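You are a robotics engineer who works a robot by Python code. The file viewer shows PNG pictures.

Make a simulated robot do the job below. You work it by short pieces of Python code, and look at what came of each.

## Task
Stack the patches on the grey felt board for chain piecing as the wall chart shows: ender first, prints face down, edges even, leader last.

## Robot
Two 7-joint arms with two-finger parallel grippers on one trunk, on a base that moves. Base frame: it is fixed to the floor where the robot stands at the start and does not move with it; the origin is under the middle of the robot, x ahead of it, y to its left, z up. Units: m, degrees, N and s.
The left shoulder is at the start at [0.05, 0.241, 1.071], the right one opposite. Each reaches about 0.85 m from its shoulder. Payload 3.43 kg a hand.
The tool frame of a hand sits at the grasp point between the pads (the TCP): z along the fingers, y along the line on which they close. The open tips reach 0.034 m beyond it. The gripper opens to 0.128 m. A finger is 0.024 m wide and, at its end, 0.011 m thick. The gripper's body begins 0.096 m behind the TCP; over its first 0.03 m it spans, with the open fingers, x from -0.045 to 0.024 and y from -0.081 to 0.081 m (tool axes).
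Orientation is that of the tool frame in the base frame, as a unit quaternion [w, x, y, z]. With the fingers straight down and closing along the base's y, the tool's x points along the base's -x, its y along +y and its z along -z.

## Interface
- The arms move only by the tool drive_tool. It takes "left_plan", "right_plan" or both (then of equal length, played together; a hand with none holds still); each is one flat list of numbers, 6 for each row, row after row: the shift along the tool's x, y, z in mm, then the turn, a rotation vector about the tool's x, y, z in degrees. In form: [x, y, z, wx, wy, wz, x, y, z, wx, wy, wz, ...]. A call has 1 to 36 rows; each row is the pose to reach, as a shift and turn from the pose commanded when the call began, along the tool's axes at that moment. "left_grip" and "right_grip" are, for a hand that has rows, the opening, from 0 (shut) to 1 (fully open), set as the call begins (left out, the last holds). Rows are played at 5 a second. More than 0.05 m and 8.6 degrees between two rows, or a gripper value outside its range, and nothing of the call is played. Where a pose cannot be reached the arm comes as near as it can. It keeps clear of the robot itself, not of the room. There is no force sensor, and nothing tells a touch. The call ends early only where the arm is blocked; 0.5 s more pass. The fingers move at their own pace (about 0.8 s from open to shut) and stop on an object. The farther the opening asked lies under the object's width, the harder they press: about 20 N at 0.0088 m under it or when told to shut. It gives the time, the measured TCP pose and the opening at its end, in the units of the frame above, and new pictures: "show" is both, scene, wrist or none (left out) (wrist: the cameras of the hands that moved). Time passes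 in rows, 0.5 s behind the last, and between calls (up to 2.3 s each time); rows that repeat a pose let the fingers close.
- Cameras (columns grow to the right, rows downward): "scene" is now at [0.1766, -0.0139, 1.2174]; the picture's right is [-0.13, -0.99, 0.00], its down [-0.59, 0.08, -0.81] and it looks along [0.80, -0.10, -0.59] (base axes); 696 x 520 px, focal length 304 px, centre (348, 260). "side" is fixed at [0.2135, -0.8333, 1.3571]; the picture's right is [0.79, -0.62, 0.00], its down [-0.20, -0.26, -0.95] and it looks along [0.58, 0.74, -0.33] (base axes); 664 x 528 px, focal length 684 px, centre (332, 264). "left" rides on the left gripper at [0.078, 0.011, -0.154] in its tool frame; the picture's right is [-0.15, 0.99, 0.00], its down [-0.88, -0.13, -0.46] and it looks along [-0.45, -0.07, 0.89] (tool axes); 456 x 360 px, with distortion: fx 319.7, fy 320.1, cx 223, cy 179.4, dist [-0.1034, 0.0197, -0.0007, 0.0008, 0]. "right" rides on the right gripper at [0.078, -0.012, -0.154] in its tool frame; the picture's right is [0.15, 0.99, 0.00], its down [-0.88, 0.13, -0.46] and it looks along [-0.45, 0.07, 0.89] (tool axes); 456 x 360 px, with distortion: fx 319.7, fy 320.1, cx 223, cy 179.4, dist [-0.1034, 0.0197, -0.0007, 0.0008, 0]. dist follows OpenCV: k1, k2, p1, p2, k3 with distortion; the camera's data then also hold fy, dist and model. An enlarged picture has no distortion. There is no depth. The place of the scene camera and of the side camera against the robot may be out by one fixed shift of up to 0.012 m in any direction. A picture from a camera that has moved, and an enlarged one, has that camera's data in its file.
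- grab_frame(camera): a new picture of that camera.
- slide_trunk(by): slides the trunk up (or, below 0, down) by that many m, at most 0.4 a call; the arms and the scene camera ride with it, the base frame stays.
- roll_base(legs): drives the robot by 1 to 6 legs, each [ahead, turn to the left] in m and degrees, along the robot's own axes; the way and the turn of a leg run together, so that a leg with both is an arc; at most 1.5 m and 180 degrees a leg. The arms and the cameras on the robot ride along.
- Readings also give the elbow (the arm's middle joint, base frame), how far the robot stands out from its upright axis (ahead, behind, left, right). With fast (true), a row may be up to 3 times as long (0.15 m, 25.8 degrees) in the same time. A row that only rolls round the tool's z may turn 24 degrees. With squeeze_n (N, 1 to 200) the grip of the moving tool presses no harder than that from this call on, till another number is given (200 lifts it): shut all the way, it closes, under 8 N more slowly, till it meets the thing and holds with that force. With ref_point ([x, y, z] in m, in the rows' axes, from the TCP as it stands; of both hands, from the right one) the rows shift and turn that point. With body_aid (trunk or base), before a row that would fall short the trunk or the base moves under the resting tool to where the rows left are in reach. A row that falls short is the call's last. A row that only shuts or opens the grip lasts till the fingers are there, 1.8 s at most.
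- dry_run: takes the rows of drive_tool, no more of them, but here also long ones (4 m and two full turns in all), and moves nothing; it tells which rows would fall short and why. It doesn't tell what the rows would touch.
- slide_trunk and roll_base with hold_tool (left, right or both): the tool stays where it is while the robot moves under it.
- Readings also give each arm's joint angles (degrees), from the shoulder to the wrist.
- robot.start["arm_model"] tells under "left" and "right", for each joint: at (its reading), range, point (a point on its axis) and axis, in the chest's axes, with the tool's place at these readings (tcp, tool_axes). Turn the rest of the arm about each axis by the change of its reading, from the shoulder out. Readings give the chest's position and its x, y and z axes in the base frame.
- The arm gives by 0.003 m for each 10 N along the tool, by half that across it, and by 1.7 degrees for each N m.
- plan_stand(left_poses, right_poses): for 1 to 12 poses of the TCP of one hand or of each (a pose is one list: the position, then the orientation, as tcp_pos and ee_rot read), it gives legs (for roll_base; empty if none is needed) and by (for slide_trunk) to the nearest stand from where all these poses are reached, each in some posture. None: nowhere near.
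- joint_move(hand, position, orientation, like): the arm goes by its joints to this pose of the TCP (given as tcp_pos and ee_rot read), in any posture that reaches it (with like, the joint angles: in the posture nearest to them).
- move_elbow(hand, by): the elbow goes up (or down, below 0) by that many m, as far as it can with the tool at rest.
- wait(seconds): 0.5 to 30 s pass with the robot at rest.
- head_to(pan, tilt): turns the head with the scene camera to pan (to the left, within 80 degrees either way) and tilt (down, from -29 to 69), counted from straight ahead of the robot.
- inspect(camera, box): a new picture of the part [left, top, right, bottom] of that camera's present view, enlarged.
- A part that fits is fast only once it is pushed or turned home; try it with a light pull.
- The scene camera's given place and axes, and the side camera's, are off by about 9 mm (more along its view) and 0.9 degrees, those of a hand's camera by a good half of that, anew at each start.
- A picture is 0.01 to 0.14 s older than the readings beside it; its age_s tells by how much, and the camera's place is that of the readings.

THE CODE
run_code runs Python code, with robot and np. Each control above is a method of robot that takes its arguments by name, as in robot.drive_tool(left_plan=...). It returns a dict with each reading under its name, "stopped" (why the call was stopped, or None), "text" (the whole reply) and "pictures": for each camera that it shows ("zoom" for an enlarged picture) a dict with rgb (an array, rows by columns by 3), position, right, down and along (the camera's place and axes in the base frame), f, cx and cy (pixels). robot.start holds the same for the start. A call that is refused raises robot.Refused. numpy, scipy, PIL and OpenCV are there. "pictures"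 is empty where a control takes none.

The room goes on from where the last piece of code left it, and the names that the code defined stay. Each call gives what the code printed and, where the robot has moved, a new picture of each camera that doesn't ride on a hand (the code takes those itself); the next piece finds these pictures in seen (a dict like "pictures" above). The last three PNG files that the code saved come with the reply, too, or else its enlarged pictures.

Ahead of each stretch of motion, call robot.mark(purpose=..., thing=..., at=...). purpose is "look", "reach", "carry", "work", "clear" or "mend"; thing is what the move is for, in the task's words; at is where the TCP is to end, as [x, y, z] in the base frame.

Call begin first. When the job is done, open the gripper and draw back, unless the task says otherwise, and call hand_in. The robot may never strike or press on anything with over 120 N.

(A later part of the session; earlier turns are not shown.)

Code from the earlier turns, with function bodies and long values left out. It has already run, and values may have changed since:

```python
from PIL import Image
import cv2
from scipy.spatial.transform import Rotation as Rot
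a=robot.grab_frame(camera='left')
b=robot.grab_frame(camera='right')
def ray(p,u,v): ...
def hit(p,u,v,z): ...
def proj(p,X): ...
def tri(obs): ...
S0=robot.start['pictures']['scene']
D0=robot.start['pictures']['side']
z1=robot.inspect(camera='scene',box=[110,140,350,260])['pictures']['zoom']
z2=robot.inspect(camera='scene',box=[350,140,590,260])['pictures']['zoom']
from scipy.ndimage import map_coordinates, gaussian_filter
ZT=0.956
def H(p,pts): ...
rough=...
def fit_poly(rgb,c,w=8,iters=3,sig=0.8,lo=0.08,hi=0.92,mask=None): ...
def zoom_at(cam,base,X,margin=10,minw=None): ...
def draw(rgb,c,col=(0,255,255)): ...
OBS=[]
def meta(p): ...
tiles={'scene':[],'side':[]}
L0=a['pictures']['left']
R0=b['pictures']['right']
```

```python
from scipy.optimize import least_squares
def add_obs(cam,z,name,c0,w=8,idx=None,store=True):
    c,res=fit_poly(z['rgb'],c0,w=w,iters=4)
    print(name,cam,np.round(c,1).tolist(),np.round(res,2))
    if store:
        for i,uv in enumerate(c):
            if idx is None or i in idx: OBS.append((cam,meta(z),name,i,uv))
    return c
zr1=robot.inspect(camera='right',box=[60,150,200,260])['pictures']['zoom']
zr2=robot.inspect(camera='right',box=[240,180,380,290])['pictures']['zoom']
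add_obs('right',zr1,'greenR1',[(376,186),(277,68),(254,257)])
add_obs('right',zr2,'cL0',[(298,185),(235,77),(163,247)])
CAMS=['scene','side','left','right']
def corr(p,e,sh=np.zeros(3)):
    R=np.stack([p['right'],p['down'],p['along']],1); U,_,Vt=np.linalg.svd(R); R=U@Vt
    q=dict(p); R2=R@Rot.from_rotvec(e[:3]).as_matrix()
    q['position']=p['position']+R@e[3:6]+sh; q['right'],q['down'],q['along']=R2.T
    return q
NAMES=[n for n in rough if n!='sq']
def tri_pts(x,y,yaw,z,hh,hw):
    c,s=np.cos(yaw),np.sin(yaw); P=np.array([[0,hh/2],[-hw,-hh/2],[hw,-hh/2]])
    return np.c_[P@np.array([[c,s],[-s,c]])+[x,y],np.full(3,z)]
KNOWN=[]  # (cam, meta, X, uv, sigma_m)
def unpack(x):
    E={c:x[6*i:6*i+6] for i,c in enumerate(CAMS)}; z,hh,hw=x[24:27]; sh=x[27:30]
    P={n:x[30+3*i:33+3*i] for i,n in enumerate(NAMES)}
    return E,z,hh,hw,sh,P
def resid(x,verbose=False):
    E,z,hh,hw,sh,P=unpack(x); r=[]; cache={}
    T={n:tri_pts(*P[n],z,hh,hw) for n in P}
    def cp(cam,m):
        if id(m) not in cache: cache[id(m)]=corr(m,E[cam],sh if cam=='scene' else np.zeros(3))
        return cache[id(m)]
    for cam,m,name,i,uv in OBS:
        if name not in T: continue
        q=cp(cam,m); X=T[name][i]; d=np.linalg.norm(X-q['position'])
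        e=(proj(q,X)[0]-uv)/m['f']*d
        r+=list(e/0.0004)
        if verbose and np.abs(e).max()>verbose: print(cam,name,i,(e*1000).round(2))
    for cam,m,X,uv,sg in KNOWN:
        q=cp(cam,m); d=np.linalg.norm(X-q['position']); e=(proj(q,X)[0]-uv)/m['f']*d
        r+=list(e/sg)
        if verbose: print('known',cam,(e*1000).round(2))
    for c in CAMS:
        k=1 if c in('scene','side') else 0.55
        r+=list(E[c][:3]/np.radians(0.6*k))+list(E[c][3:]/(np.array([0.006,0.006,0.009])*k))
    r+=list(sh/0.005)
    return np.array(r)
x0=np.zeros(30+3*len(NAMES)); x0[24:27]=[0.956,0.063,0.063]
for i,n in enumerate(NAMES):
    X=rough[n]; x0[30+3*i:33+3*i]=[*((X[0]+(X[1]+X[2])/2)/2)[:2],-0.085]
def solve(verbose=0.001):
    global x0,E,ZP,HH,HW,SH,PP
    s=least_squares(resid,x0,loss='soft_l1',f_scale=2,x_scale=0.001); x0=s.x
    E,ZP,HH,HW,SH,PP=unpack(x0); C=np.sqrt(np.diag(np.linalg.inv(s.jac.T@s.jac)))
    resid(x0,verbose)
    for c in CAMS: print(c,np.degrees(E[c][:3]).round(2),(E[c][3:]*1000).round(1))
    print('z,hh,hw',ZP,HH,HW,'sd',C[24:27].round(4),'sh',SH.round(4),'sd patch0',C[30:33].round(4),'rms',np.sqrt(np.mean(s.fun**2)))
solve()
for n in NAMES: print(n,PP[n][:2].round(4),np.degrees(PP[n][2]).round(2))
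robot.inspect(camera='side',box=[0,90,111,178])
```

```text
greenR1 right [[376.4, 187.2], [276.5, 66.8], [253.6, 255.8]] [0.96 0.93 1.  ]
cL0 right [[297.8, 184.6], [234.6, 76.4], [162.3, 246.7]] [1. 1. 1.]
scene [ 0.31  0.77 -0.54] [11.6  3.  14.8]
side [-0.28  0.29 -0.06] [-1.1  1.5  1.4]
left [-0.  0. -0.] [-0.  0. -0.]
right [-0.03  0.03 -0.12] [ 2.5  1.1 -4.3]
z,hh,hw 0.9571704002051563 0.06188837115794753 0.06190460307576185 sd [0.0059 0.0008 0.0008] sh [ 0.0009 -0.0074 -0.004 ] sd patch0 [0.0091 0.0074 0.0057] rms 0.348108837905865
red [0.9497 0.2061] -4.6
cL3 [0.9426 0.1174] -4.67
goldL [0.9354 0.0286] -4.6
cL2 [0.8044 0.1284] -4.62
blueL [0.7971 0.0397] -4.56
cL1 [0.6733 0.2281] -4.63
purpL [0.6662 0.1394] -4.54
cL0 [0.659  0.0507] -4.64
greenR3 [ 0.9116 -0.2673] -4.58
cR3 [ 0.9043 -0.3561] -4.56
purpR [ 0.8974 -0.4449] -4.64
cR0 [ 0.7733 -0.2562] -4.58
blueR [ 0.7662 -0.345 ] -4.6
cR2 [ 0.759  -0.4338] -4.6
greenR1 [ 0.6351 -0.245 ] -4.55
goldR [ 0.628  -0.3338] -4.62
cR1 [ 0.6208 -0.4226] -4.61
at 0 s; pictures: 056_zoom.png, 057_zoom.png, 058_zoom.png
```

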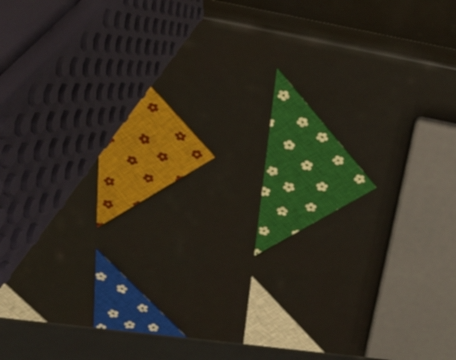

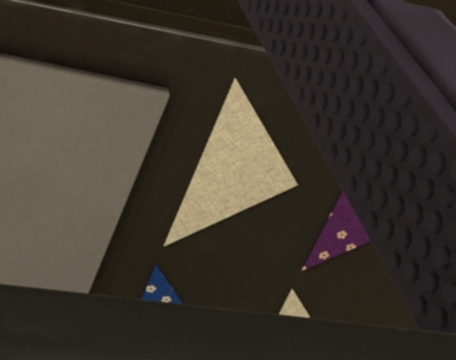

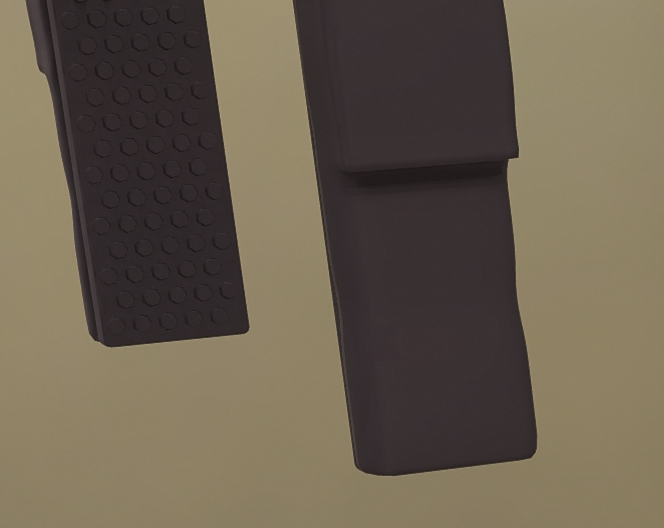

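```python
def q2R(q): return Rot.from_quat([q[1],q[2],q[3],q[0]]).as_matrix()
def R2q(R): 
    q=Rot.from_matrix(R).as_quat(); return [float(q[3]),float(q[0]),float(q[1]),float(q[2])]
zf=robot.inspect(camera='side',box=[0,90,111,178])['pictures']['zoom']
st=robot.start; Rl=q2R(st['left_ee_rot']); pl=np.array(st['left_tcp_pos'])
for xt,uv in ((0.012,(105,348)),(-0.012,(249.5,333))):
    KNOWN.append(('side',meta(zf),pl+Rl@[xt,0.064,0.034],np.array(uv),0.001))
solve()
AM=robot.start['arm_model']
def fk(hand,q):
    m=AM[hand]; R=np.eye(3); t=np.zeros(3); pts=[]; axs=[]
    for i in range(7):
        p=np.array(m['point'][i]); ax=np.array(m['axis'][i]); ax=ax/np.linalg.norm(ax)
        pts.append(R@p+t); axs.append(R@ax)
        Ri=Rot.from_rotvec(ax*np.radians(q[i]-m['at'][i])).as_matrix()
        t=t+R@(p-Ri@p); R=R@Ri
    return R@np.array(m['tcp'])+t, R@np.array(m['tool_axes']).T, np.array(pts), np.array(axs)
def ik(hand,p,Rt,q0,iters=60,margin=3,center=0.0):
    rg=np.array(AM[hand]['range']); q=np.array(q0,float)
    for k in range(iters):
        pp,RR,pts,axs=fk(hand,q)
        e=np.r_[p-pp,0.3*Rot.from_matrix(Rt@RR.T).as_rotvec()]
        if np.linalg.norm(e)<2e-4 and k>=(10 if center else 0): break
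        J=np.vstack([np.cross(axs,pp-pts).T,0.3*axs.T])
        free=np.ones(7,bool)
        for _ in range(3):
            Jf=J*free; Ji=Jf.T@np.linalg.inv(Jf@Jf.T+1e-4*np.eye(6)); dq=np.degrees(Ji@e)
            if center and k<40:
                s=(q-rg.mean(1))/(np.ptp(rg,axis=1)/2); dq+=(np.eye(7)-Ji@Jf)@(-center*s**5*free)
            bad=((q+dq<rg[:,0]+margin)&(dq<0)|(q+dq>rg[:,1]-margin)&(dq>0))&free&((q<=rg[:,0]+margin+1e-6)|(q>=rg[:,1]-margin-1e-6))
            if not bad.any(): break
            free&=~bad
        dq*=min(1,15/max(np.abs(dq).max(),1e-9)); q=np.clip(q+dq,rg[:,0]+margin,rg[:,1]-margin)
    return q,np.linalg.norm(e)
YAW=np.radians(-4.6); RD=Rot.from_euler('z',YAW).as_matrix(); U=RD[:,0]; V=RD[:,1]; Z=np.array([0,0,1.])
DOWN=np.diag([-1.,1,-1])
cs=corr(S0,E['scene'],SH)
ed=hit(cs,[75,599,190,507],[247,240,154,154],ZP); print('top corners uv',(ed@RD).round(3))
cz1=corr(z1,E['scene'],SH); cz2=corr(z2,E['scene'],SH)
bd=np.vstack([hit(cz1,[561,534],[210,345],ZP+0.005),hit(cz2,[180,126],[343,210],ZP+0.005)]); print('board uv',(bd@RD).round(3))
for n in NAMES: print(n,(np.r_[PP[n][:2],0]@RD).round(4))
for h in ('left','right'):
    _,_,pts,_=fk(h,AM[h]['at']); print(np.linalg.norm(pts[5]-pts[1]),np.linalg.norm(pts[3]-pts[1]),np.linalg.norm(pts[5]-pts[3]))
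    print(max(np.linalg.norm((lambda P:P[5]-P[1])(fk(h,[0,0,0,e,0,0,0])[2])) for e in range(2,30)))
pos=lambda n:[*PP[n][:2],ZP+0.034]+R2q(RD@DOWN)
r=robot.plan_stand(left_poses=[[float(v) for v in pos(n)] for n in ('red','goldL','cL1','cL0')],right_poses=[[float(v) for v in pos(n)] for n in ('greenR3','purpR','cR1','greenR1')])
print(r['text'])
```

```text
known side [ 0.79 -0.28]
known side [-7.32  0.85]
scene [ 0.32 -0.68 -1.62] [ 61.6  40.4 -39.9]
side [-0.3  -1.46 -0.66] [-136.1   20.9   12.7]
left [ 0. -0.  0.] [ 0. -0.  0.]
right [ 0.4   0.63 -1.69] [   7.9 -136.4  -40.2]
z,hh,hw 0.9993861807416692 0.051843142806802536 0.051828935952863565 sd [0.0077 0.0015 0.0015] sh [-0.0477 -0.0097 -0.0037] sd patch0 [0.0146 0.016  0.0107] rms 3.299340653908949
top corners uv [[ 0.382  0.243  0.999]
 [ 0.399 -0.409  0.999]
 [ 0.747  0.251  0.999]
 [ 0.769 -0.455  0.999]]
board uv [[ 0.575 -0.01   1.004]
 [ 0.416 -0.013  1.004]
 [ 0.419 -0.168  1.004]
 [ 0.578 -0.166  1.004]]
red [0.6841 0.199  0.    ]
cL3 [0.6865 0.1246 0.    ]
goldL [0.689  0.0501 0.    ]
cL2 [0.5705 0.1209 0.    ]
blueL [0.5729 0.0464 0.    ]
cL1 [0.452  0.1915 0.    ]
purpL [0.4545 0.1171 0.    ]
cL0 [0.4569 0.0427 0.    ]
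greenR3 [ 0.6971 -0.1984  0.    ]
cR3 [ 0.6994 -0.273   0.    ]
purpR [ 0.702  -0.3476  0.    ]
cR0 [ 0.581 -0.202  0.   ]
blueR [ 0.5834 -0.2766  0.    ]
cR2 [ 0.5858 -0.3513  0.    ]
greenR1 [ 0.4649 -0.2057  0.    ]
goldR [ 0.4673 -0.2803  0.    ]
cR1 [ 0.4697 -0.3549  0.    ]
0.47147761346642963 0.3106284114500797 0.3007021616151105
0.6113219075427944
0.5668304331985008 0.3106125882832182 0.3006954273014473
0.6113050806921075
legs: [[0.0, -18.4], [0.2372, 0.0], [0.0, 18.4]]
by: 0.0
at 0 s; pictures: scene, side, 059_zoom.png
```

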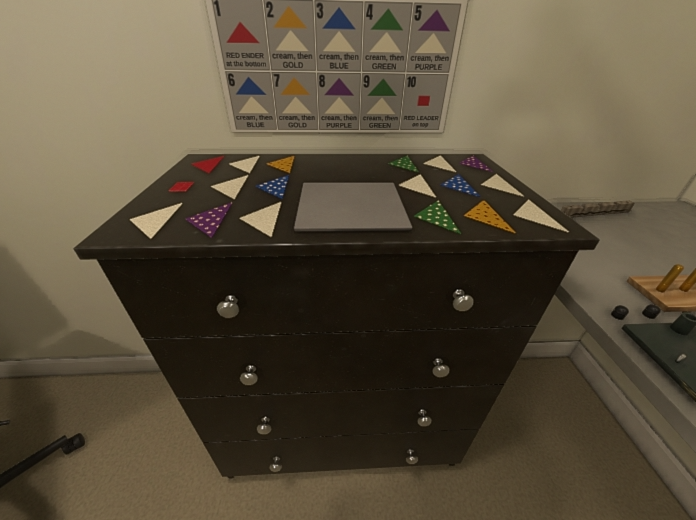

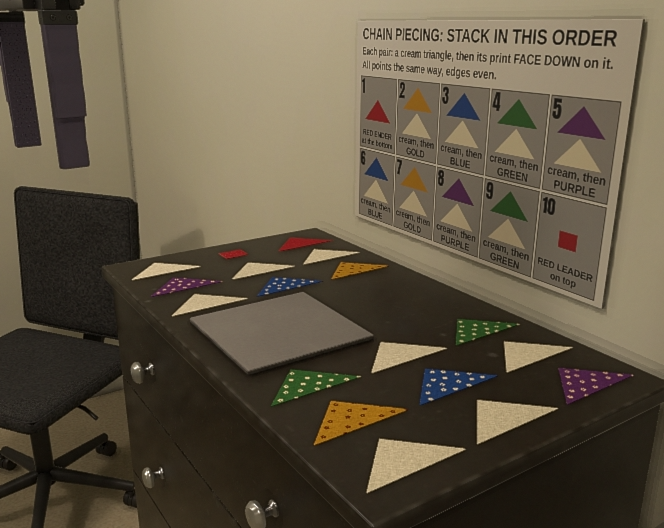

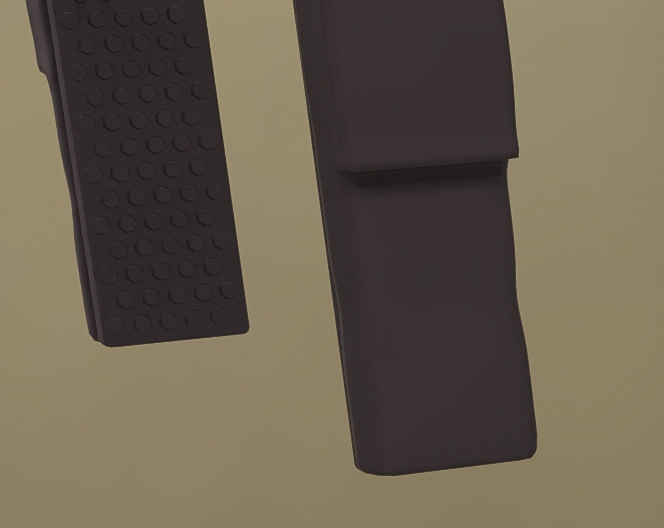

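```python
Rr=q2R(st['right_ee_rot']); pr=np.array(st['right_tcp_pos'])
print(proj(zf,np.array([pr+Rr@[xt,0.064,0.034] for xt in (0.012,-0.012)])),proj(zf,np.array([pl+Rl@[xt,0.064,0.034] for xt in (0.012,-0.012)])))
KNOWN.clear()
for xt,uv in ((0.012,(105,348)),(-0.012,(249.5,333))):
    KNOWN.append(('side',meta(zf),pr+Rr@[xt,0.064,0.034],np.array(uv),0.001))
solve()
cs=corr(S0,E['scene'],SH)
ed=hit(cs,[75,599,190,507],[247,240,154,154],ZP); print('top corners uv',(ed@RD).round(3))
cz1=corr(z1,E['scene'],SH); cz2=corr(z2,E['scene'],SH)
bd=np.vstack([hit(cz1,[561,534],[210,345],ZP+0.005),hit(cz2,[180,126],[343,210],ZP+0.005)]); print('board uv',(bd@RD).round(3))
for n in NAMES: print(n,(np.r_[PP[n][:2],0]@RD).round(4),np.degrees(PP[n][2]).round(2))
r=robot.plan_stand(left_poses=[[float(v) for v in pos(n)] for n in ('red','goldL','cL1','cL0')],right_poses=[[float(v) for v in pos(n)] for n in ('greenR3','purpR','cR1','greenR1')])
print(r['text'])
```

```text
[[169.25124641 395.97971955]
 [314.64069916 380.37840198]] [[-604.5514877   484.87300688]
 [-482.81719183  472.07643227]]
known side [-0.09  0.03]
known side [0.46 0.03]
scene [ 0.31  0.88 -0.46] [10.8  2.6 20.3]
side [-0.27  0.43 -0.01] [3.6 3.9 2.1]
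left [-0. -0.  0.] [ 0. -0.  0.]
right [-0.13 -0.06 -0.01] [1.4 4.  0.2]
z,hh,hw 0.9530134676445189 0.06215182714406642 0.06217792709889929 sd [0.0038 0.0007 0.0007] sh [ 0.0016 -0.0072 -0.0042] sd patch0 [0.0076 0.0073 0.0055] rms 0.3672507302068861
top corners uv [[ 0.579  0.348  0.953]
 [ 0.572 -0.435  0.953]
 [ 1.018  0.342  0.953]
 [ 1.013 -0.506  0.953]]
board uv [[ 0.803  0.036  0.958]
 [ 0.611  0.038  0.958]
 [ 0.608 -0.148  0.958]
 [ 0.799 -0.152  0.958]]
red [0.9395 0.2819 0.    ] -4.73
cL3 [0.9393 0.1925 0.    ] -4.81
goldL [0.939  0.1031 0.    ] -4.74
cL2 [0.8    0.1928 0.    ] -4.76
blueL [0.7997 0.1034 0.    ] -4.69
cL1 [0.661  0.2824 0.    ] -4.77
purpL [0.6607 0.1931 0.    ] -4.68
cL0 [0.6604 0.1036 0.    ] -4.76
greenR3 [ 0.9383 -0.1951  0.    ] -4.72
cR3 [ 0.9379 -0.2845  0.    ] -4.7
purpR [ 0.9379 -0.374   0.    ] -4.78
cR0 [ 0.7989 -0.1947  0.    ] -4.72
blueR [ 0.7987 -0.2841  0.    ] -4.75
cR2 [ 0.7984 -0.3736  0.    ] -4.74
greenR1 [ 0.6597 -0.1943  0.    ] -4.7
goldR [ 0.6595 -0.2837  0.    ] -4.76
cR1 [ 0.6592 -0.3732  0.    ] -4.75
legs: None
by: None
at 0 s; pictures: scene, side
```

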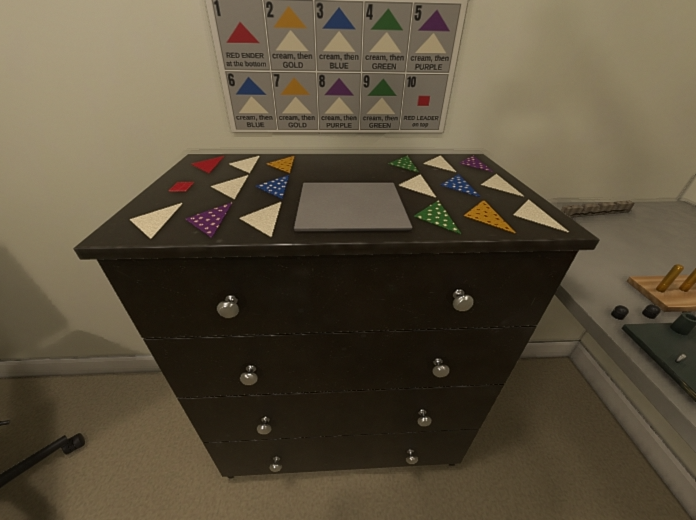

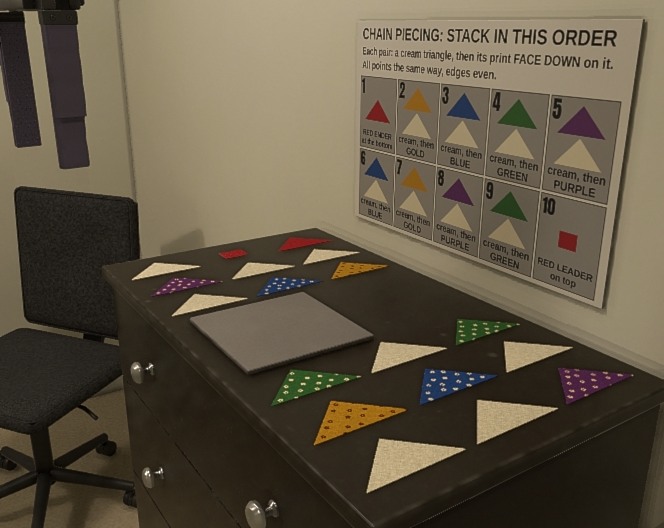

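```python
for P_ in (L0,R0):
    for zz in (0.0,0.25): print(zz,hit(P_,np.linspace(0,455,8),np.zeros(8),zz)[:,:2].round(2).tolist())
zz=robot.inspect(camera='left',box=[70,0,230,60])
zz=robot.inspect(camera='right',box=[0,0,456,130])
zz=robot.inspect(camera='scene',box=[190,380,500,520])
for zz in (0.05,0.1,0.2): print(hit(L0,[100,128,188,221],[17,12,8,4],zz).round(3).tolist())
print('feet',(hit(cs,[229,452],[478,467],0.0)@RD).round(3))
cD=corr(D0,E['side'])
print('knob',tri([(cs,(228,307)),(cD,(137,372))])[0]@RD,tri([(cs,(463,300)),(cD,(257,514))])[0]@RD)
```

```text
0.0 [[0.02, -0.68], [0.08, -0.41], [0.13, -0.16], [0.17, 0.09], [0.2, 0.34], [0.23, 0.58], [0.26, 0.84], [0.28, 1.11]]
0.25 [[0.07, -0.52], [0.11, -0.3], [0.15, -0.09], [0.18, 0.11], [0.21, 0.31], [0.24, 0.51], [0.26, 0.72], [0.28, 0.94]]
0.0 [[0.36, -1.1], [0.34, -0.82], [0.31, -0.55], [0.28, -0.29], [0.24, -0.04], [0.2, 0.22], [0.15, 0.49], [0.1, 0.77]]
0.25 [[0.36, -0.94], [0.34, -0.71], [0.32, -0.49], [0.29, -0.27], [0.26, -0.06], [0.22, 0.15], [0.18, 0.37], [0.14, 0.6]]
[[0.167, -0.273, 0.05], [0.169, -0.162, 0.05], [0.192, 0.064, 0.05], [0.197, 0.187, 0.05]]
[[0.17, -0.255, 0.1], [0.172, -0.149, 0.1], [0.194, 0.068, 0.1], [0.199, 0.187, 0.1]]
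[[0.176, -0.22, 0.2], [0.178, -0.122, 0.2], [0.199, 0.078, 0.2], [0.203, 0.187, 0.2]]
feet [[ 0.614  0.34   0.   ]
 [ 0.607 -0.424  0.   ]]
knob [0.56480681 0.15307038 0.83760425] [ 0.56637884 -0.24506012  0.836832  ]
at 0 s; pictures: 064_zoom.png, 065_zoom.png, 066_zoom.png
```

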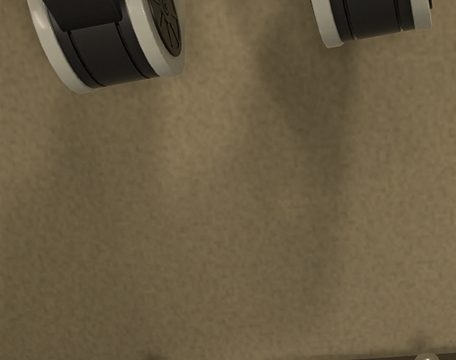

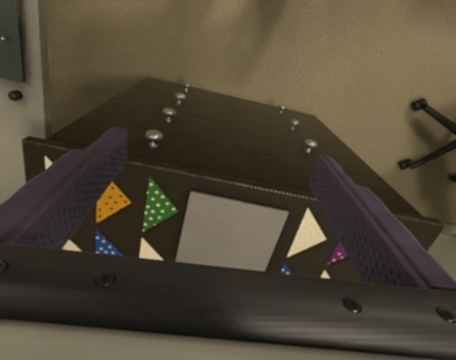

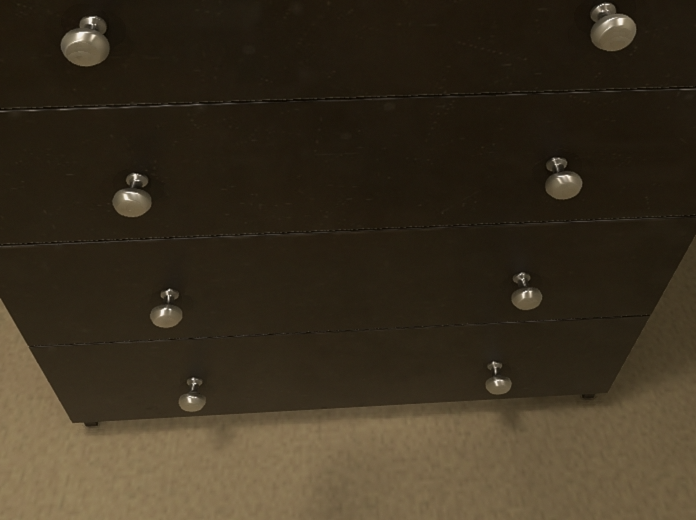

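```python
robot.mark(purpose='look',thing='grey felt board and patches',at=[float(v) for v in st['left_tcp_pos']])
r=robot.head_to(pan=0,tilt=56)
print(r['text'])
S1=r['pictures']['scene']; print(meta(S1))
```

```text
t: 1.2
left_tcp_pos: [0.3278, 0.1774, 1.2105]
left_ee_rot: [0.0, -0.001, 1.0, -0.001]
left_opening: 0.1283
left_joint angles: [151.5, 34.1, -101.8, 86.6, 141.1, -115.2, 59.2]
left_elbow: [0.1822, 0.3977, 1.3101]
right_tcp_pos: [0.4085, -0.164, 1.2687]
right_ee_rot: [0.002, 0.001, 1.0, 0.003]
right_opening: 0.128
right_joint angles: [161.2, 7.0, -145.0, 51.5, -18.0, 115.2, -155.7]
right_elbow: [0.1656, -0.2666, 1.3586]
trunk travel left (down, up): [-0.242, 0.159]
robot x, y, heading: [0.0, -0.0002, 0.1]
stands out: [0.453, 0.28, 0.467, 0.337]
chest position: [-0.0007, 0.0005, 1.0719]
chest axes: [[1.0, 0.0, 0.0], [0.0, 1.0, 0.0], [0.0, 0.0, 1.0]]
head pan, tilt: [-0.1, 55.9]
{'position': array([ 1.5510e-01, -2.0000e-04,  1.1838e+00]), 'right': array([-0.0018, -1.    ,  0.    ]), 'down': array([-0.8284,  0.0015, -0.5601]), 'along': array([ 0.5601, -0.001 , -0.8284]), 'f': 304.1, 'cx': 348.0, 'cy': 260.0, 'age_s': 0.118}
at 1 s; pictures: scene, side
```

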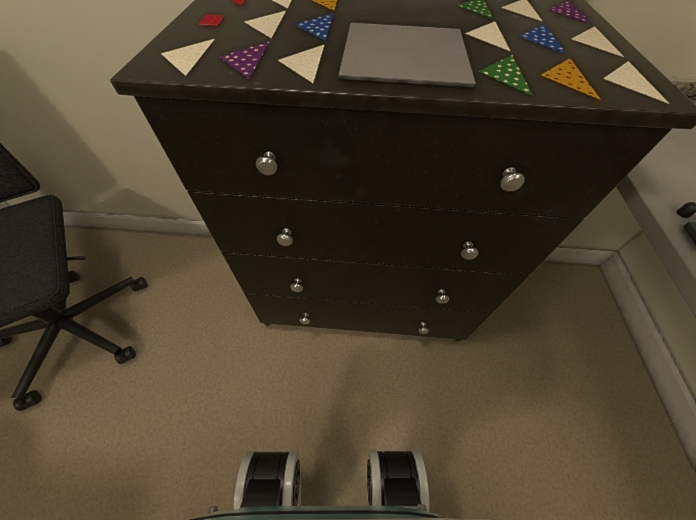

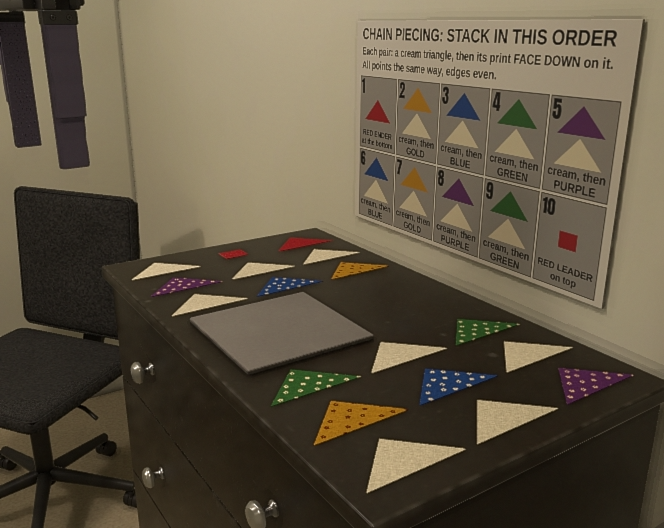

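```python
def C(cam,p): return corr(p,E[cam],SH if cam=='scene' else np.zeros(3))
c1=C('scene',S1)
print(tri([(c1,(293,452)),(L0,(187,16))]),tri([(c1,(246,452)),(L0,(219,12))]),tri([(c1,(419,451)),(L0,(97,32))]),tri([(c1,(374,451)),(L0,(130,26))]))
def TP(n): return tri_pts(*PP[n],ZP,HH,HW)
def observe(cam,base,names,w=8,minres=0.6,show=None):
    tl=[]
    for n in names:
        X=TP(n); px=proj(C(cam,base),X); h,wd=base['rgb'].shape[:2]
        if px.min()<3 or px[:,0].max()>wd-3 or px[:,1].max()>h-3: continue
        z=zoom_at(cam,C(cam,base),X,margin=10)
        c0=proj(C(cam,z),X); c,res=fit_poly(z['rgb'],c0,w=w,iters=4)
        if c is None or min(res)<minres: print(n,'rejected',res); continue
        m=meta(z)
        for i,uv in enumerate(c): OBS.append((cam,m,n,i,uv))
        print(n,np.round(res,2),(c-c0).round(1).tolist()); tl.append(cv2.resize(draw(z['rgb'],c),(300,230)))
    return tl
tl=observe('scene',S1,NAMES,w=16)
solve()
for y_,px in (('a',(246,452)),('b',(419,451))): print(ray(C('scene',S1),*px))
robot.inspect(camera='scene',box=[200,400,470,520])
```

```text
(array([0.21106836, 0.08862099, 0.34382725]), [np.float64(0.015186718781797458), np.float64(0.015186718781797476)]) (array([0.21246117, 0.18250362, 0.39001274]), [np.float64(0.017898131413016685), np.float64(0.017898131413016622)]) (array([ 0.21146275, -0.21865899,  0.25472907]), [np.float64(0.011557586697792646), np.float64(0.011557586697792641)]) (array([ 0.21207006, -0.10233076,  0.27185079]), [np.float64(0.012262521279107867), np.float64(0.012262521279107841)])
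cL2 [1. 1. 1.] [[0.5, -1.0], [0.6, -1.2], [0.3, -0.9]]
blueL [0.98 0.95 0.93] [[0.7, -0.8], [-0.5, -1.0], [-0.2, -0.4]]
cL1 [1. 1. 1.] [[1.1, -1.8], [1.1, -2.0], [0.4, -1.4]]
purpL [0.87 1.   0.94] [[1.7, -1.6], [0.2, -2.3], [-0.0, -0.9]]
cL0 [1. 1. 1.] [[0.6, -1.6], [-0.1, -1.9], [-0.4, -1.1]]
cR0 [1. 1. 1.] [[-1.2, -0.4], [-2.3, -0.5], [-1.4, -0.0]]
blueR [0.91 0.95 0.92] [[-1.7, 0.2], [-3.5, -0.1], [-2.2, 0.7]]
cR2 [1. 1. 1.] [[-2.6, 0.1], [-4.0, -0.0], [-2.7, 0.5]]
greenR1 [0.75 0.95 1.  ] [[-1.0, -0.8], [-3.6, -1.5], [-1.9, 0.0]]
goldR [1.   0.99 0.89] [[-2.0, -0.5], [-4.4, -1.1], [-2.8, 0.1]]
cR1 [1. 1. 1.] [[-3.2, -0.5], [-5.7, -0.8], [-3.7, 0.2]]
known side [-0.1 -0. ]
known side [ 0.44 -0.01]
scene [ 0.3   0.96 -0.41] [ 8.8  4.6 21.7]
side [-0.27  0.49  0.02] [2.7 4.1 1.9]
left [ 0.  0. -0.] [-0. -0.  0.]
right [-0.11 -0.06  0.06] [1.7 4.2 0.2]
z,hh,hw 0.9527176891139647 0.06213960541233781 0.06217478671521209 sd [0.0032 0.0006 0.0006] sh [ 0.0014 -0.0081 -0.0018] sd patch0 [0.0062 0.0062 0.0033] rms 0.3462500747672818
[[ 0.03660368  0.25545281 -0.96612837]]
[[ 0.03710998 -0.21163215 -0.9766446 ]]
at 1 s; pictures: 078_zoom.png, 079_zoom.png, 080_zoom.png
```

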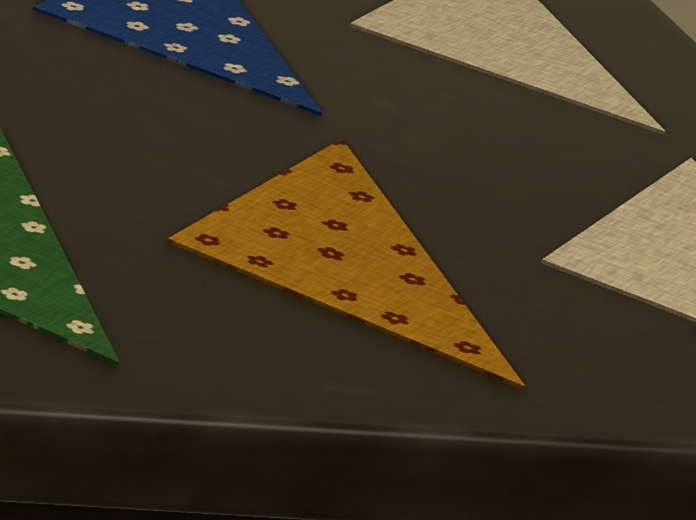

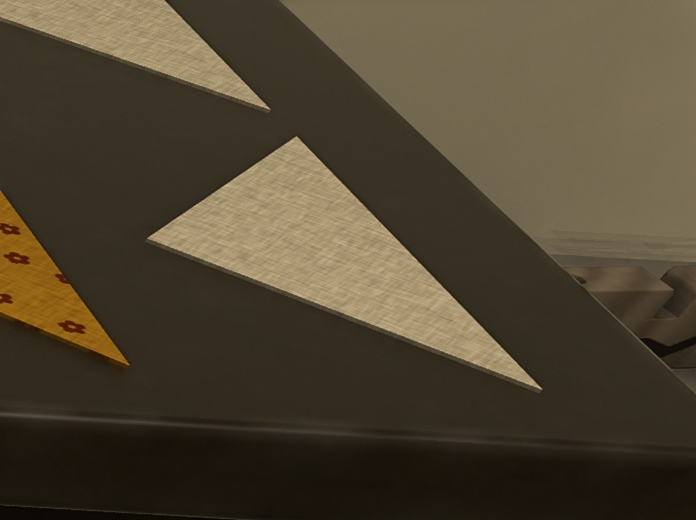

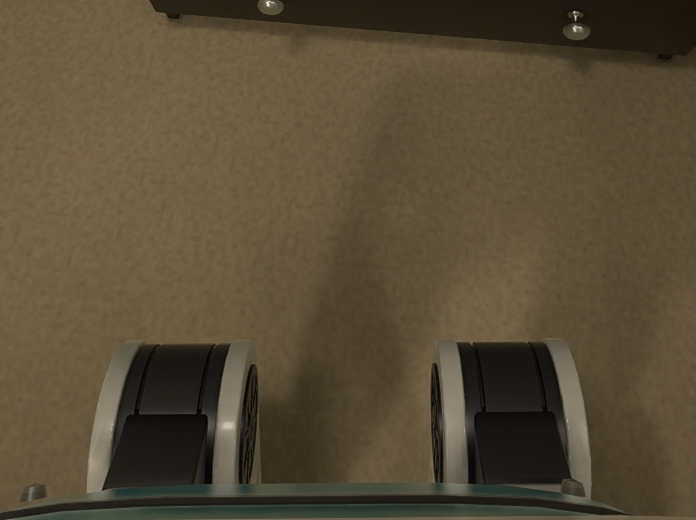

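```python
from scipy.spatial.transform import Slerp
def Rx(d): return Rot.from_euler('x',d,degrees=True).as_matrix()
def Ry(d): return Rot.from_euler('y',d,degrees=True).as_matrix()
def Rz(d): return Rot.from_euler('z',d,degrees=True).as_matrix()
def follow(hand,q,poses,label=True,center=3):
    for name,p,R in poses:
        p0,R0_,_,_=fk(hand,q); sl=Slerp([0,1],Rot.from_matrix([R0_,R])); worst=0
        for s in np.linspace(0,1,13)[1:]:
            q,e=ik(hand,p0+(np.array(p)-p0)*s,sl(s).as_matrix(),q,center=center,margin=0.5); worst=max(worst,e)
        if label: print(hand,name,q.round(0),'err %.4f worst %.4f'%(e,worst),'elbow',fk(hand,q)[2][3].round(2))
    return q
for hand,sg in (('left',1),('right',-1)):
  for q0 in (AM[hand]['at'],):
    Hh=Rx(-90*sg)@DOWN
    q=follow(hand,q0,[('pre',[0.45,0.25*sg,-0.1],DOWN),('far out',[0.62,0.328*sg,-0.215],DOWN),('far in',[0.62,0.149*sg,-0.215],DOWN),('near out',[0.34,0.328*sg,-0.215],DOWN),('near in',[0.34,0.149*sg,-0.215],DOWN),('stack',[0.385,0,-0.2],DOWN),('handA',[0.42,0,-0.06],DOWN),('handA up',[0.42,0,0.02],DOWN),('side',[0.42,0.15*sg,-0.1],DOWN),('B',[0.42,0,-0.1],Hh)])
    for d in (1,-1): follow(hand,q,[('B%d'%(90*d),[0.42,0,-0.1],Hh@Rz(90*d)),('B%d'%(180*d),[0.42,0,-0.1],Hh@Rz(179*d))])
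```

```text
left pre [ 118.   50. -102.  100.  109.  -96.   50.] err 0.0000 worst 0.0000 elbow [0.24 0.46 0.1 ]
left far out [ 94.  31. -96.  46.  95. -90.  15.] err 0.0000 worst 0.0000 elbow [0.32 0.38 0.02]
left far in [ 92.  13. -90.  46.  91. -92.  32.] err 0.0000 worst 0.0000 elbow [0.36 0.29 0.01]
left near out [ 96.  79. -92. 128.  93. -92.  49.] err 0.0000 worst 0.0000 elbow [0.13 0.54 0.01]
left near in [ 98.  44. -94. 128.  95. -88.  83.] err 0.0000 worst 0.0000 elbow [0.28 0.44 0.03]
left stack [101.  14. -96. 102. 100. -85.  87.] err 0.0000 worst 0.0000 elbow [0.35 0.3  0.06]
left handA [116.  11. -91.  85. 115. -96.  75.] err 0.0000 worst 0.0000 elbow [0.33 0.28 0.14]
left handA up [ 125.    8.  -90.   74.  122. -103.   70.] err 0.0000 worst 0.0000 elbow [0.3  0.27 0.18]
left side [116.  38. -97. 105. 112. -94.  66.] err 0.0000 worst 0.0000 elbow [0.28 0.42 0.11]
left B [ 42.  44. -47. 110. 134. -43.  21.] err 0.0000 worst 0.0000 elbow [ 0.22  0.45 -0.16]
left B90 [ 26.  24. -20. 110. 108. -64. -53.] err 0.0000 worst 0.0000 elbow [ 0.19  0.36 -0.25]
left B180 [  23.   17.  -14.  110.  102.  -72. -140.] err 0.0000 worst 0.0000 elbow [ 0.19  0.33 -0.27]
left B-90 [ 35.  39. -38. 110. 125. -49. 118.] err 0.0000 worst 0.0000 elbow [ 0.21  0.43 -0.19]
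left B-180 [ 58.  51. -72. 109. 164. -35. 172.] err 0.0222 worst 0.0222 elbow [ 0.23  0.47 -0.11]
right pre [ 120.   49. -105.  100.  -70.   95. -131.] err 0.0000 worst 0.0001 elbow [ 0.24 -0.46  0.1 ]
right far out [  95.   31.  -98.   46.  -83.   89. -165.] err 0.0000 worst 0.0000 elbow [ 0.32 -0.38  0.02]
right far in [  94.   13.  -96.   46.  -84.   90. -148.] err 0.0000 worst 0.0000 elbow [ 0.36 -0.29  0.02]
right near out [  99.   79.  -95.  128.  -86.   92. -131.] err 0.0000 worst 0.0000 elbow [ 0.13 -0.54  0.01]
right near in [100.  44. -96. 128. -84.  87. -97.] err 0.0000 worst 0.0000 elbow [ 0.28 -0.44  0.04]
right stack [104.  14. -98. 102. -78.  83. -93.] err 0.0000 worst 0.0000 elbow [ 0.35 -0.3   0.07]
right handA [ 119.   11.  -95.   85.  -61.   93. -106.] err 0.0000 worst 0.0000 elbow [ 0.32 -0.28  0.15]
right handA up [ 129.    8.  -96.   74.  -53.  100. -112.] err 0.0000 worst 0.0000 elbow [ 0.29 -0.26  0.19]
right side [ 119.   38. -101.  105.  -66.   91. -115.] err 0.0000 worst 0.0000 elbow [ 0.28 -0.41  0.12]
right B [  43.   45.  -49.  110.  -44.   42. -160.] err 0.0000 worst 0.0000 elbow [ 0.22 -0.45 -0.16]
right B90 [ 47.  47. -54. 110. -38.  40. -74.] err 0.0000 worst 0.0000 elbow [ 0.22 -0.46 -0.14]
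right B180 [ 62.  52. -73. 110. -18.  34.  -1.] err 0.0000 worst 0.0000 elbow [ 0.23 -0.47 -0.09]
right B-90 [ 101.   48. -123.  110. -145.  -39. -134.] err 0.0000 worst 0.1659 elbow [ 0.27 -0.46  0.03]
right B-180 [ 118.   47. -120.  113. -164.  -29. -172.] err 0.1326 worst 0.1326 elbow [ 0.25 -0.46  0.1 ]
at 1 s; pictures: none, as the robot has not moved
```

```python
def arc_end(legs,x=0,y=0,h=np.radians(0.05)):
    for d,t in legs:
        t=np.radians(t); k=d*np.sinc(t/2/np.pi); x+=k*np.cos(h+t/2); y+=k*np.sin(h+t/2); h+=t
    return x,y,np.degrees(h)
YAW=np.mean([PP[n][2] for n in NAMES]); RD=Rz(np.degrees(YAW)); U=RD[:,0]; V=RD[:,1]
uv={n:np.r_[PP[n][:2],0]@RD for n in NAMES}
vc=(uv['red'][1]+uv['purpR'][1])/2; print(np.degrees(YAW),vc,uv['red'])
goal=RD@[uv['red'][0]-0.62,vc,0]
f=lambda x:np.array(arc_end([[x[0]*0.4,x[1]],[x[0]*0.6,x[2]]]))-[goal[0],goal[1],np.degrees(YAW)]
s=least_squares(f,[0.32,-20,15]).x; legs=[[float(s[0]*0.4),float(s[1])],[float(s[0]*0.6),float(s[2])]]; print(goal,legs)
robot.mark(purpose='reach',thing='red ender',at=[float(v) for v in (*PP['red'][:2],ZP+0.033)])
r=robot.slide_trunk(by=0.135,hold_tool='both'); print(r['text'])
if not r['stopped']:
    r=robot.roll_base(legs=legs); print(r['text'])
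```

```text
-4.832902415243514 -0.04237234074846638 [0.93901405 0.28574175 0.        ]
[ 0.31430997 -0.06909865  0.        ] [[0.12935774421329319, -21.964949885503337], [0.19403661631993976, 17.082047470372874]]
t: 3.8
left_tcp_pos: [0.3283, 0.1773, 1.2098]
left_ee_rot: [0.0, -0.001, 1.0, -0.001]
left_opening: 0.1283
left_joint angles: [144.6, 43.7, -106.8, 112.4, 133.8, -96.7, 65.6]
left_elbow: [0.1934, 0.4415, 1.3959]
right_tcp_pos: [0.408, -0.1647, 1.2683]
right_ee_rot: [0.002, 0.001, 1.0, 0.003]
right_opening: 0.128
right_joint angles: [164.7, 15.5, -146.8, 86.6, -21.1, 88.3, -149.1]
right_elbow: [0.1461, -0.3118, 1.4927]
trunk travel left (down, up): [-0.377, 0.024]
robot x, y, heading: [0.0, -0.0002, 0.1]
stands out: [0.454, 0.28, 0.507, 0.383]
chest position: [-0.0001, -0.0002, 1.2059]
chest axes: [[1.0, 0.0, 0.0001], [0.0, 1.0, 0.0], [-0.0001, 0.0, 1.0]]
head pan, tilt: [-0.1, 55.9]
t: 10.8
left_tcp_pos: [0.6445, 0.0657, 1.2105]
left_ee_rot: [0.001, 0.062, 0.998, -0.001]
left_opening: 0.1283
left_joint angles: [144.6, 43.7, -106.7, 112.3, 133.9, -96.9, 65.6]
left_elbow: [0.5444, 0.3447, 1.3988]
right_tcp_pos: [0.68, -0.285, 1.2694]
right_ee_rot: [0.001, 0.064, 0.998, 0.001]
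right_opening: 0.128
right_joint angles: [164.7, 15.5, -146.7, 86.6, -21.1, 88.4, -149.0]
right_elbow: [0.4021, -0.4008, 1.4931]
trunk travel left (down, up): [-0.377, 0.024]
robot x, y, heading: [0.2997, -0.0701, -7.3]
stands out: [0.454, 0.28, 0.507, 0.383]
chest position: [0.2967, -0.0706, 1.205]
chest axes: [[0.9921, -0.1251, 0.0], [0.1251, 0.9921, 0.0], [0.0, 0.0, 1.0]]
head pan, tilt: [-0.1, 55.9]
stopped in leg 2: the robot was blocked (the scanner: something stands in the base's way); the commanded pose is now the measured one
at 11 s; pictures: scene, side
```

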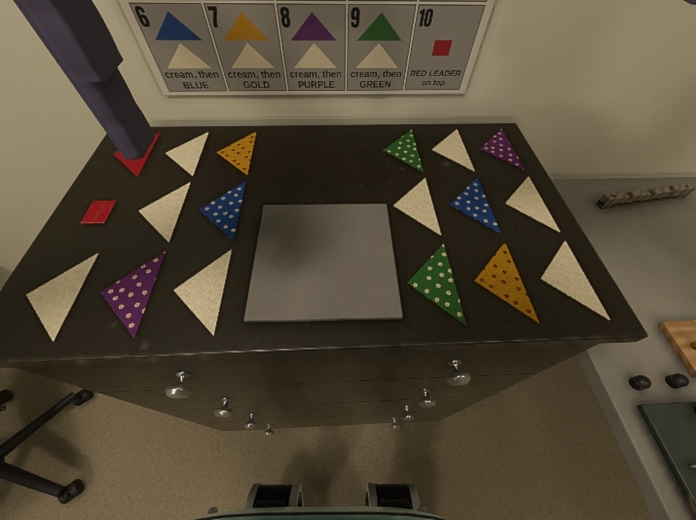

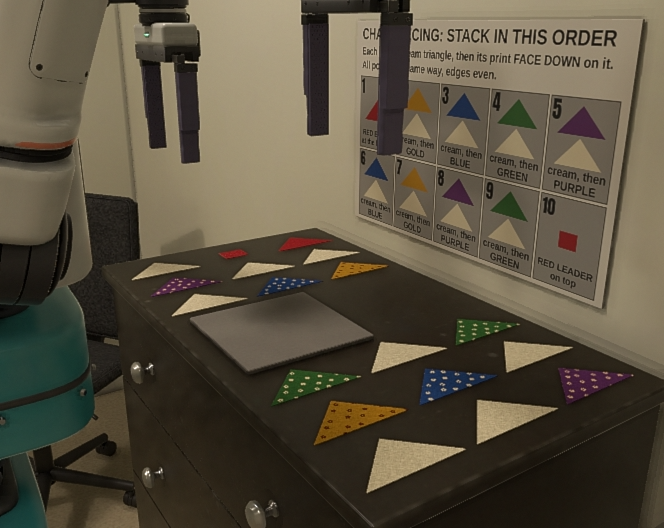

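```python
cur=r
S2=robot.grab_frame(camera='scene')['pictures']['scene']
tl=observe('scene',S2,[n for n in NAMES if n!='red'],w=25)
L1=robot.grab_frame(camera='left')['pictures']['left']; R1=robot.grab_frame(camera='right')['pictures']['right']
def overlay(cam,p,names=None,k=2):
    im=cv2.resize(p['rgb'],None,fx=k,fy=k,interpolation=cv2.INTER_CUBIC); q=C(cam,p)
    for n in names or NAMES:
        X=TP(n)
        if ((X-q['position'])@q['along']).min()<0.02: continue
        px=(proj(q,X)+0.5)*k-0.5
        if np.abs(px).max()<3000: cv2.polylines(im,[np.round(px).astype(np.int32)],True,(0,255,255),1)
    return im
Image.fromarray(np.hstack([overlay('left',L1),overlay('right',R1)])).save('h.png')
zf1=robot.inspect(camera='side',box=[120,85,231,173])['pictures']['zoom']
zf2=robot.inspect(camera='side',box=[298,85,409,173])['pictures']['zoom']
def tool(r,h): return np.array(r[h+'_tcp_pos']),q2R(r[h+'_ee_rot'])
ims=[]
for z_,h in ((zf1,'left'),(zf2,'right')):
    p,R=tool(cur,h); px=proj(C('side',z_),np.array([p+R@[xt,0.064,0.034] for xt in (0.012,-0.012)])); print(px); ims.append(draw(z_['rgb'],px))
Image.fromarray(np.hstack(ims)).save('f.png')
```

```text
cL3 [1. 1. 1.] [[1.9, -6.4], [2.5, -6.9], [1.8, -6.3]]
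goldL [1.   1.   0.88] [[1.7, -6.4], [1.8, -6.9], [1.6, -6.0]]
cL2 [1. 1. 1.] [[2.9, -8.3], [2.9, -9.4], [2.2, -7.4]]
blueL [1.   0.94 0.93] [[2.7, -8.3], [1.8, -9.8], [1.7, -7.2]]
cL1 [1. 1. 1.] [[3.7, -9.1], [3.7, -10.7], [2.3, -7.7]]
purpL [1.   0.99 0.94] [[3.3, -8.9], [2.6, -10.8], [1.7, -7.2]]
cL0 [1. 1. 1.] [[2.5, -9.0], [2.2, -10.6], [1.5, -7.6]]
greenR3 [0.68 0.93 1.  ] [[0.9, -6.1], [0.4, -6.9], [0.7, -5.6]]
cR3 [1. 1. 1.] [[0.1, -6.2], [0.3, -6.6], [0.6, -6.0]]
purpR [0.81 1.   0.94] [[0.8, -6.0], [-0.0, -6.9], [0.3, -5.5]]
cR0 [1. 1. 1.] [[0.7, -7.6], [0.6, -8.3], [0.7, -7.0]]
blueR [0.95 0.94 0.94] [[0.7, -7.6], [0.1, -8.4], [0.2, -6.6]]
cR2 [1. 1. 1.] [[0.1, -7.6], [-0.2, -8.2], [0.1, -6.9]]
greenR1 [0.95 0.95 1.  ] [[1.1, -8.6], [-0.2, -10.3], [0.6, -7.1]]
goldR [1.   0.99 0.93] [[0.5, -8.5], [-0.7, -10.3], [0.0, -7.3]]
cR1 [1. 1. 1.] [[-0.2, -8.5], [-1.0, -9.7], [-0.4, -7.5]]
[[189.7973656  387.44296151]
 [283.3312988  378.9122789 ]]
[[ 82.28236579 306.29869676]
 [192.55042773 296.27002548]]
at 11 s; pictures: h.png, f.png
```

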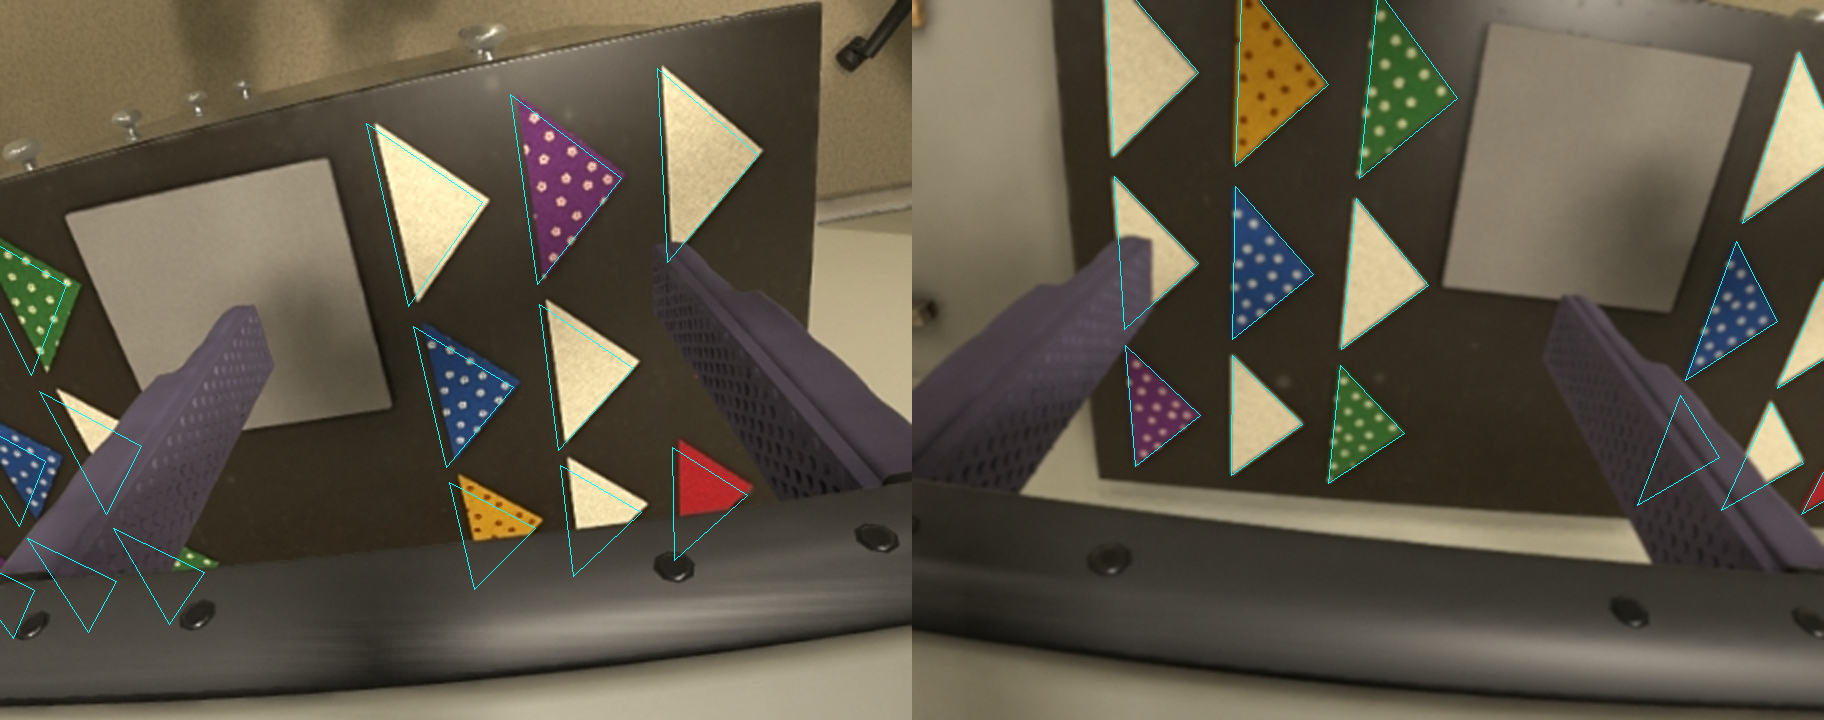

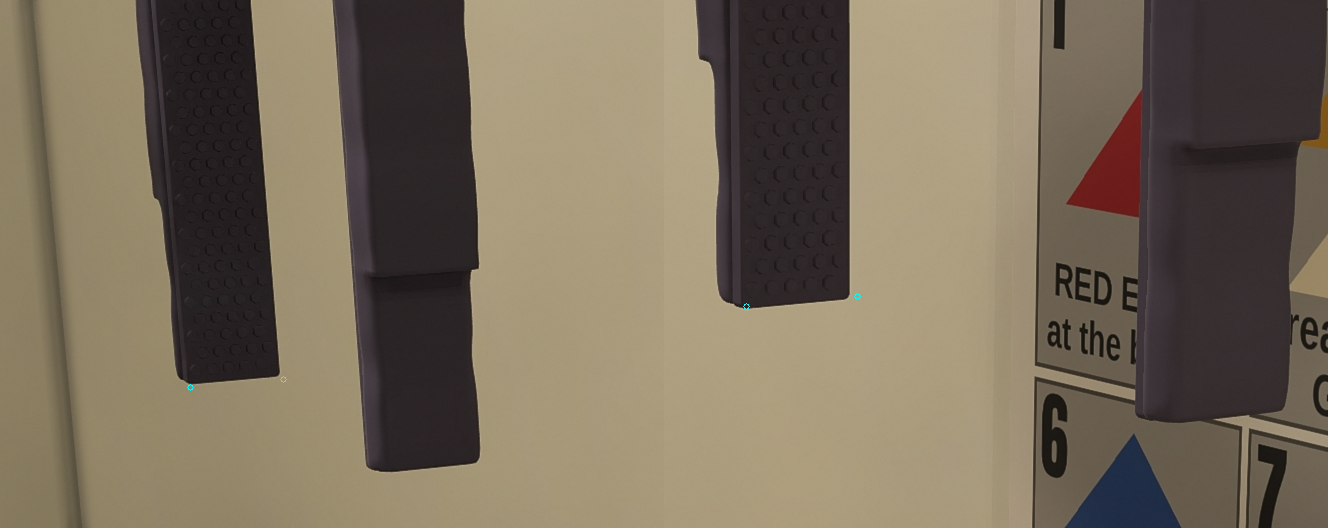

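```python
tl=observe('left',L1,['cL0','purpL','cL2','blueL'],w=30)
tl+=observe('right',R1,['blueR','cR0','purpR','cR3','greenR3','blueL'],w=14)
FZ={}
ims=[]
for h,boxes in (('left',([90,135,166,195],[300,105,376,165])),('right',([80,105,156,165],[300,135,376,195]))):
    p,R=tool(cur,h)
    for sgn,bx in zip((-1,1),boxes):
        z_=robot.inspect(camera=h,box=bx)['pictures']['zoom']; FZ[h,sgn]=z_
        px=proj(C(h,z_),np.array([p+R@[xt,sgn*0.064,0.034] for xt in (0.0116,-0.0116)])); print(h,sgn,px.round(1).tolist()); ims.append(draw(np.clip(z_['rgb']*1.5,0,255).astype(np.uint8),px))
Image.fromarray(np.hstack(ims)).save('f.png')
Image.fromarray(np.hstack(tl[:7])).save('h.png')
```

```text
cL0 [1. 1. 1.] [[11.5, -3.3], [13.6, 0.9], [14.3, -5.2]]
purpL [0.79 0.99 0.92] [[8.5, -4.8], [10.3, -0.2], [10.5, -6.0]]
cL2 [1. 1. 1.] [[12.5, -11.4], [13.6, -8.3], [14.7, -13.1]]
blueL [1.   0.93 0.94] [[15.4, -10.7], [18.2, -7.0], [18.4, -13.3]]
blueR [1.   0.95 0.94] [[-1.4, 1.2], [-2.2, 2.2], [-0.3, 1.4]]
cR0 [1. 1. 1.] [[-1.3, 0.4], [-2.5, 0.7], [-1.1, 1.0]]
purpR [0.87 1.   0.96] [[0.7, 0.5], [0.4, 2.4], [2.0, 0.4]]
cR3 [1. 1. 1.] [[0.8, -0.0], [-0.2, 0.5], [1.0, 0.2]]
greenR3 [0.98 0.94 1.  ] [[-0.0, -1.0], [-0.6, -0.1], [0.6, -0.8]]
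blueL [1.   0.94 0.93] [[-1.1, -2.1], [-1.4, -1.0], [-1.0, -1.6]]
left -1 [[191.8, 90.5], [250.8, 278.8]]
left 1 [[147.7, 103.5], [147.7, 304.9]]
right -1 [[234.0, 66.3], [235.3, 271.4]]
right 1 [[140.1, 57.8], [81.3, 247.0]]
at 11 s; pictures: f.png
```

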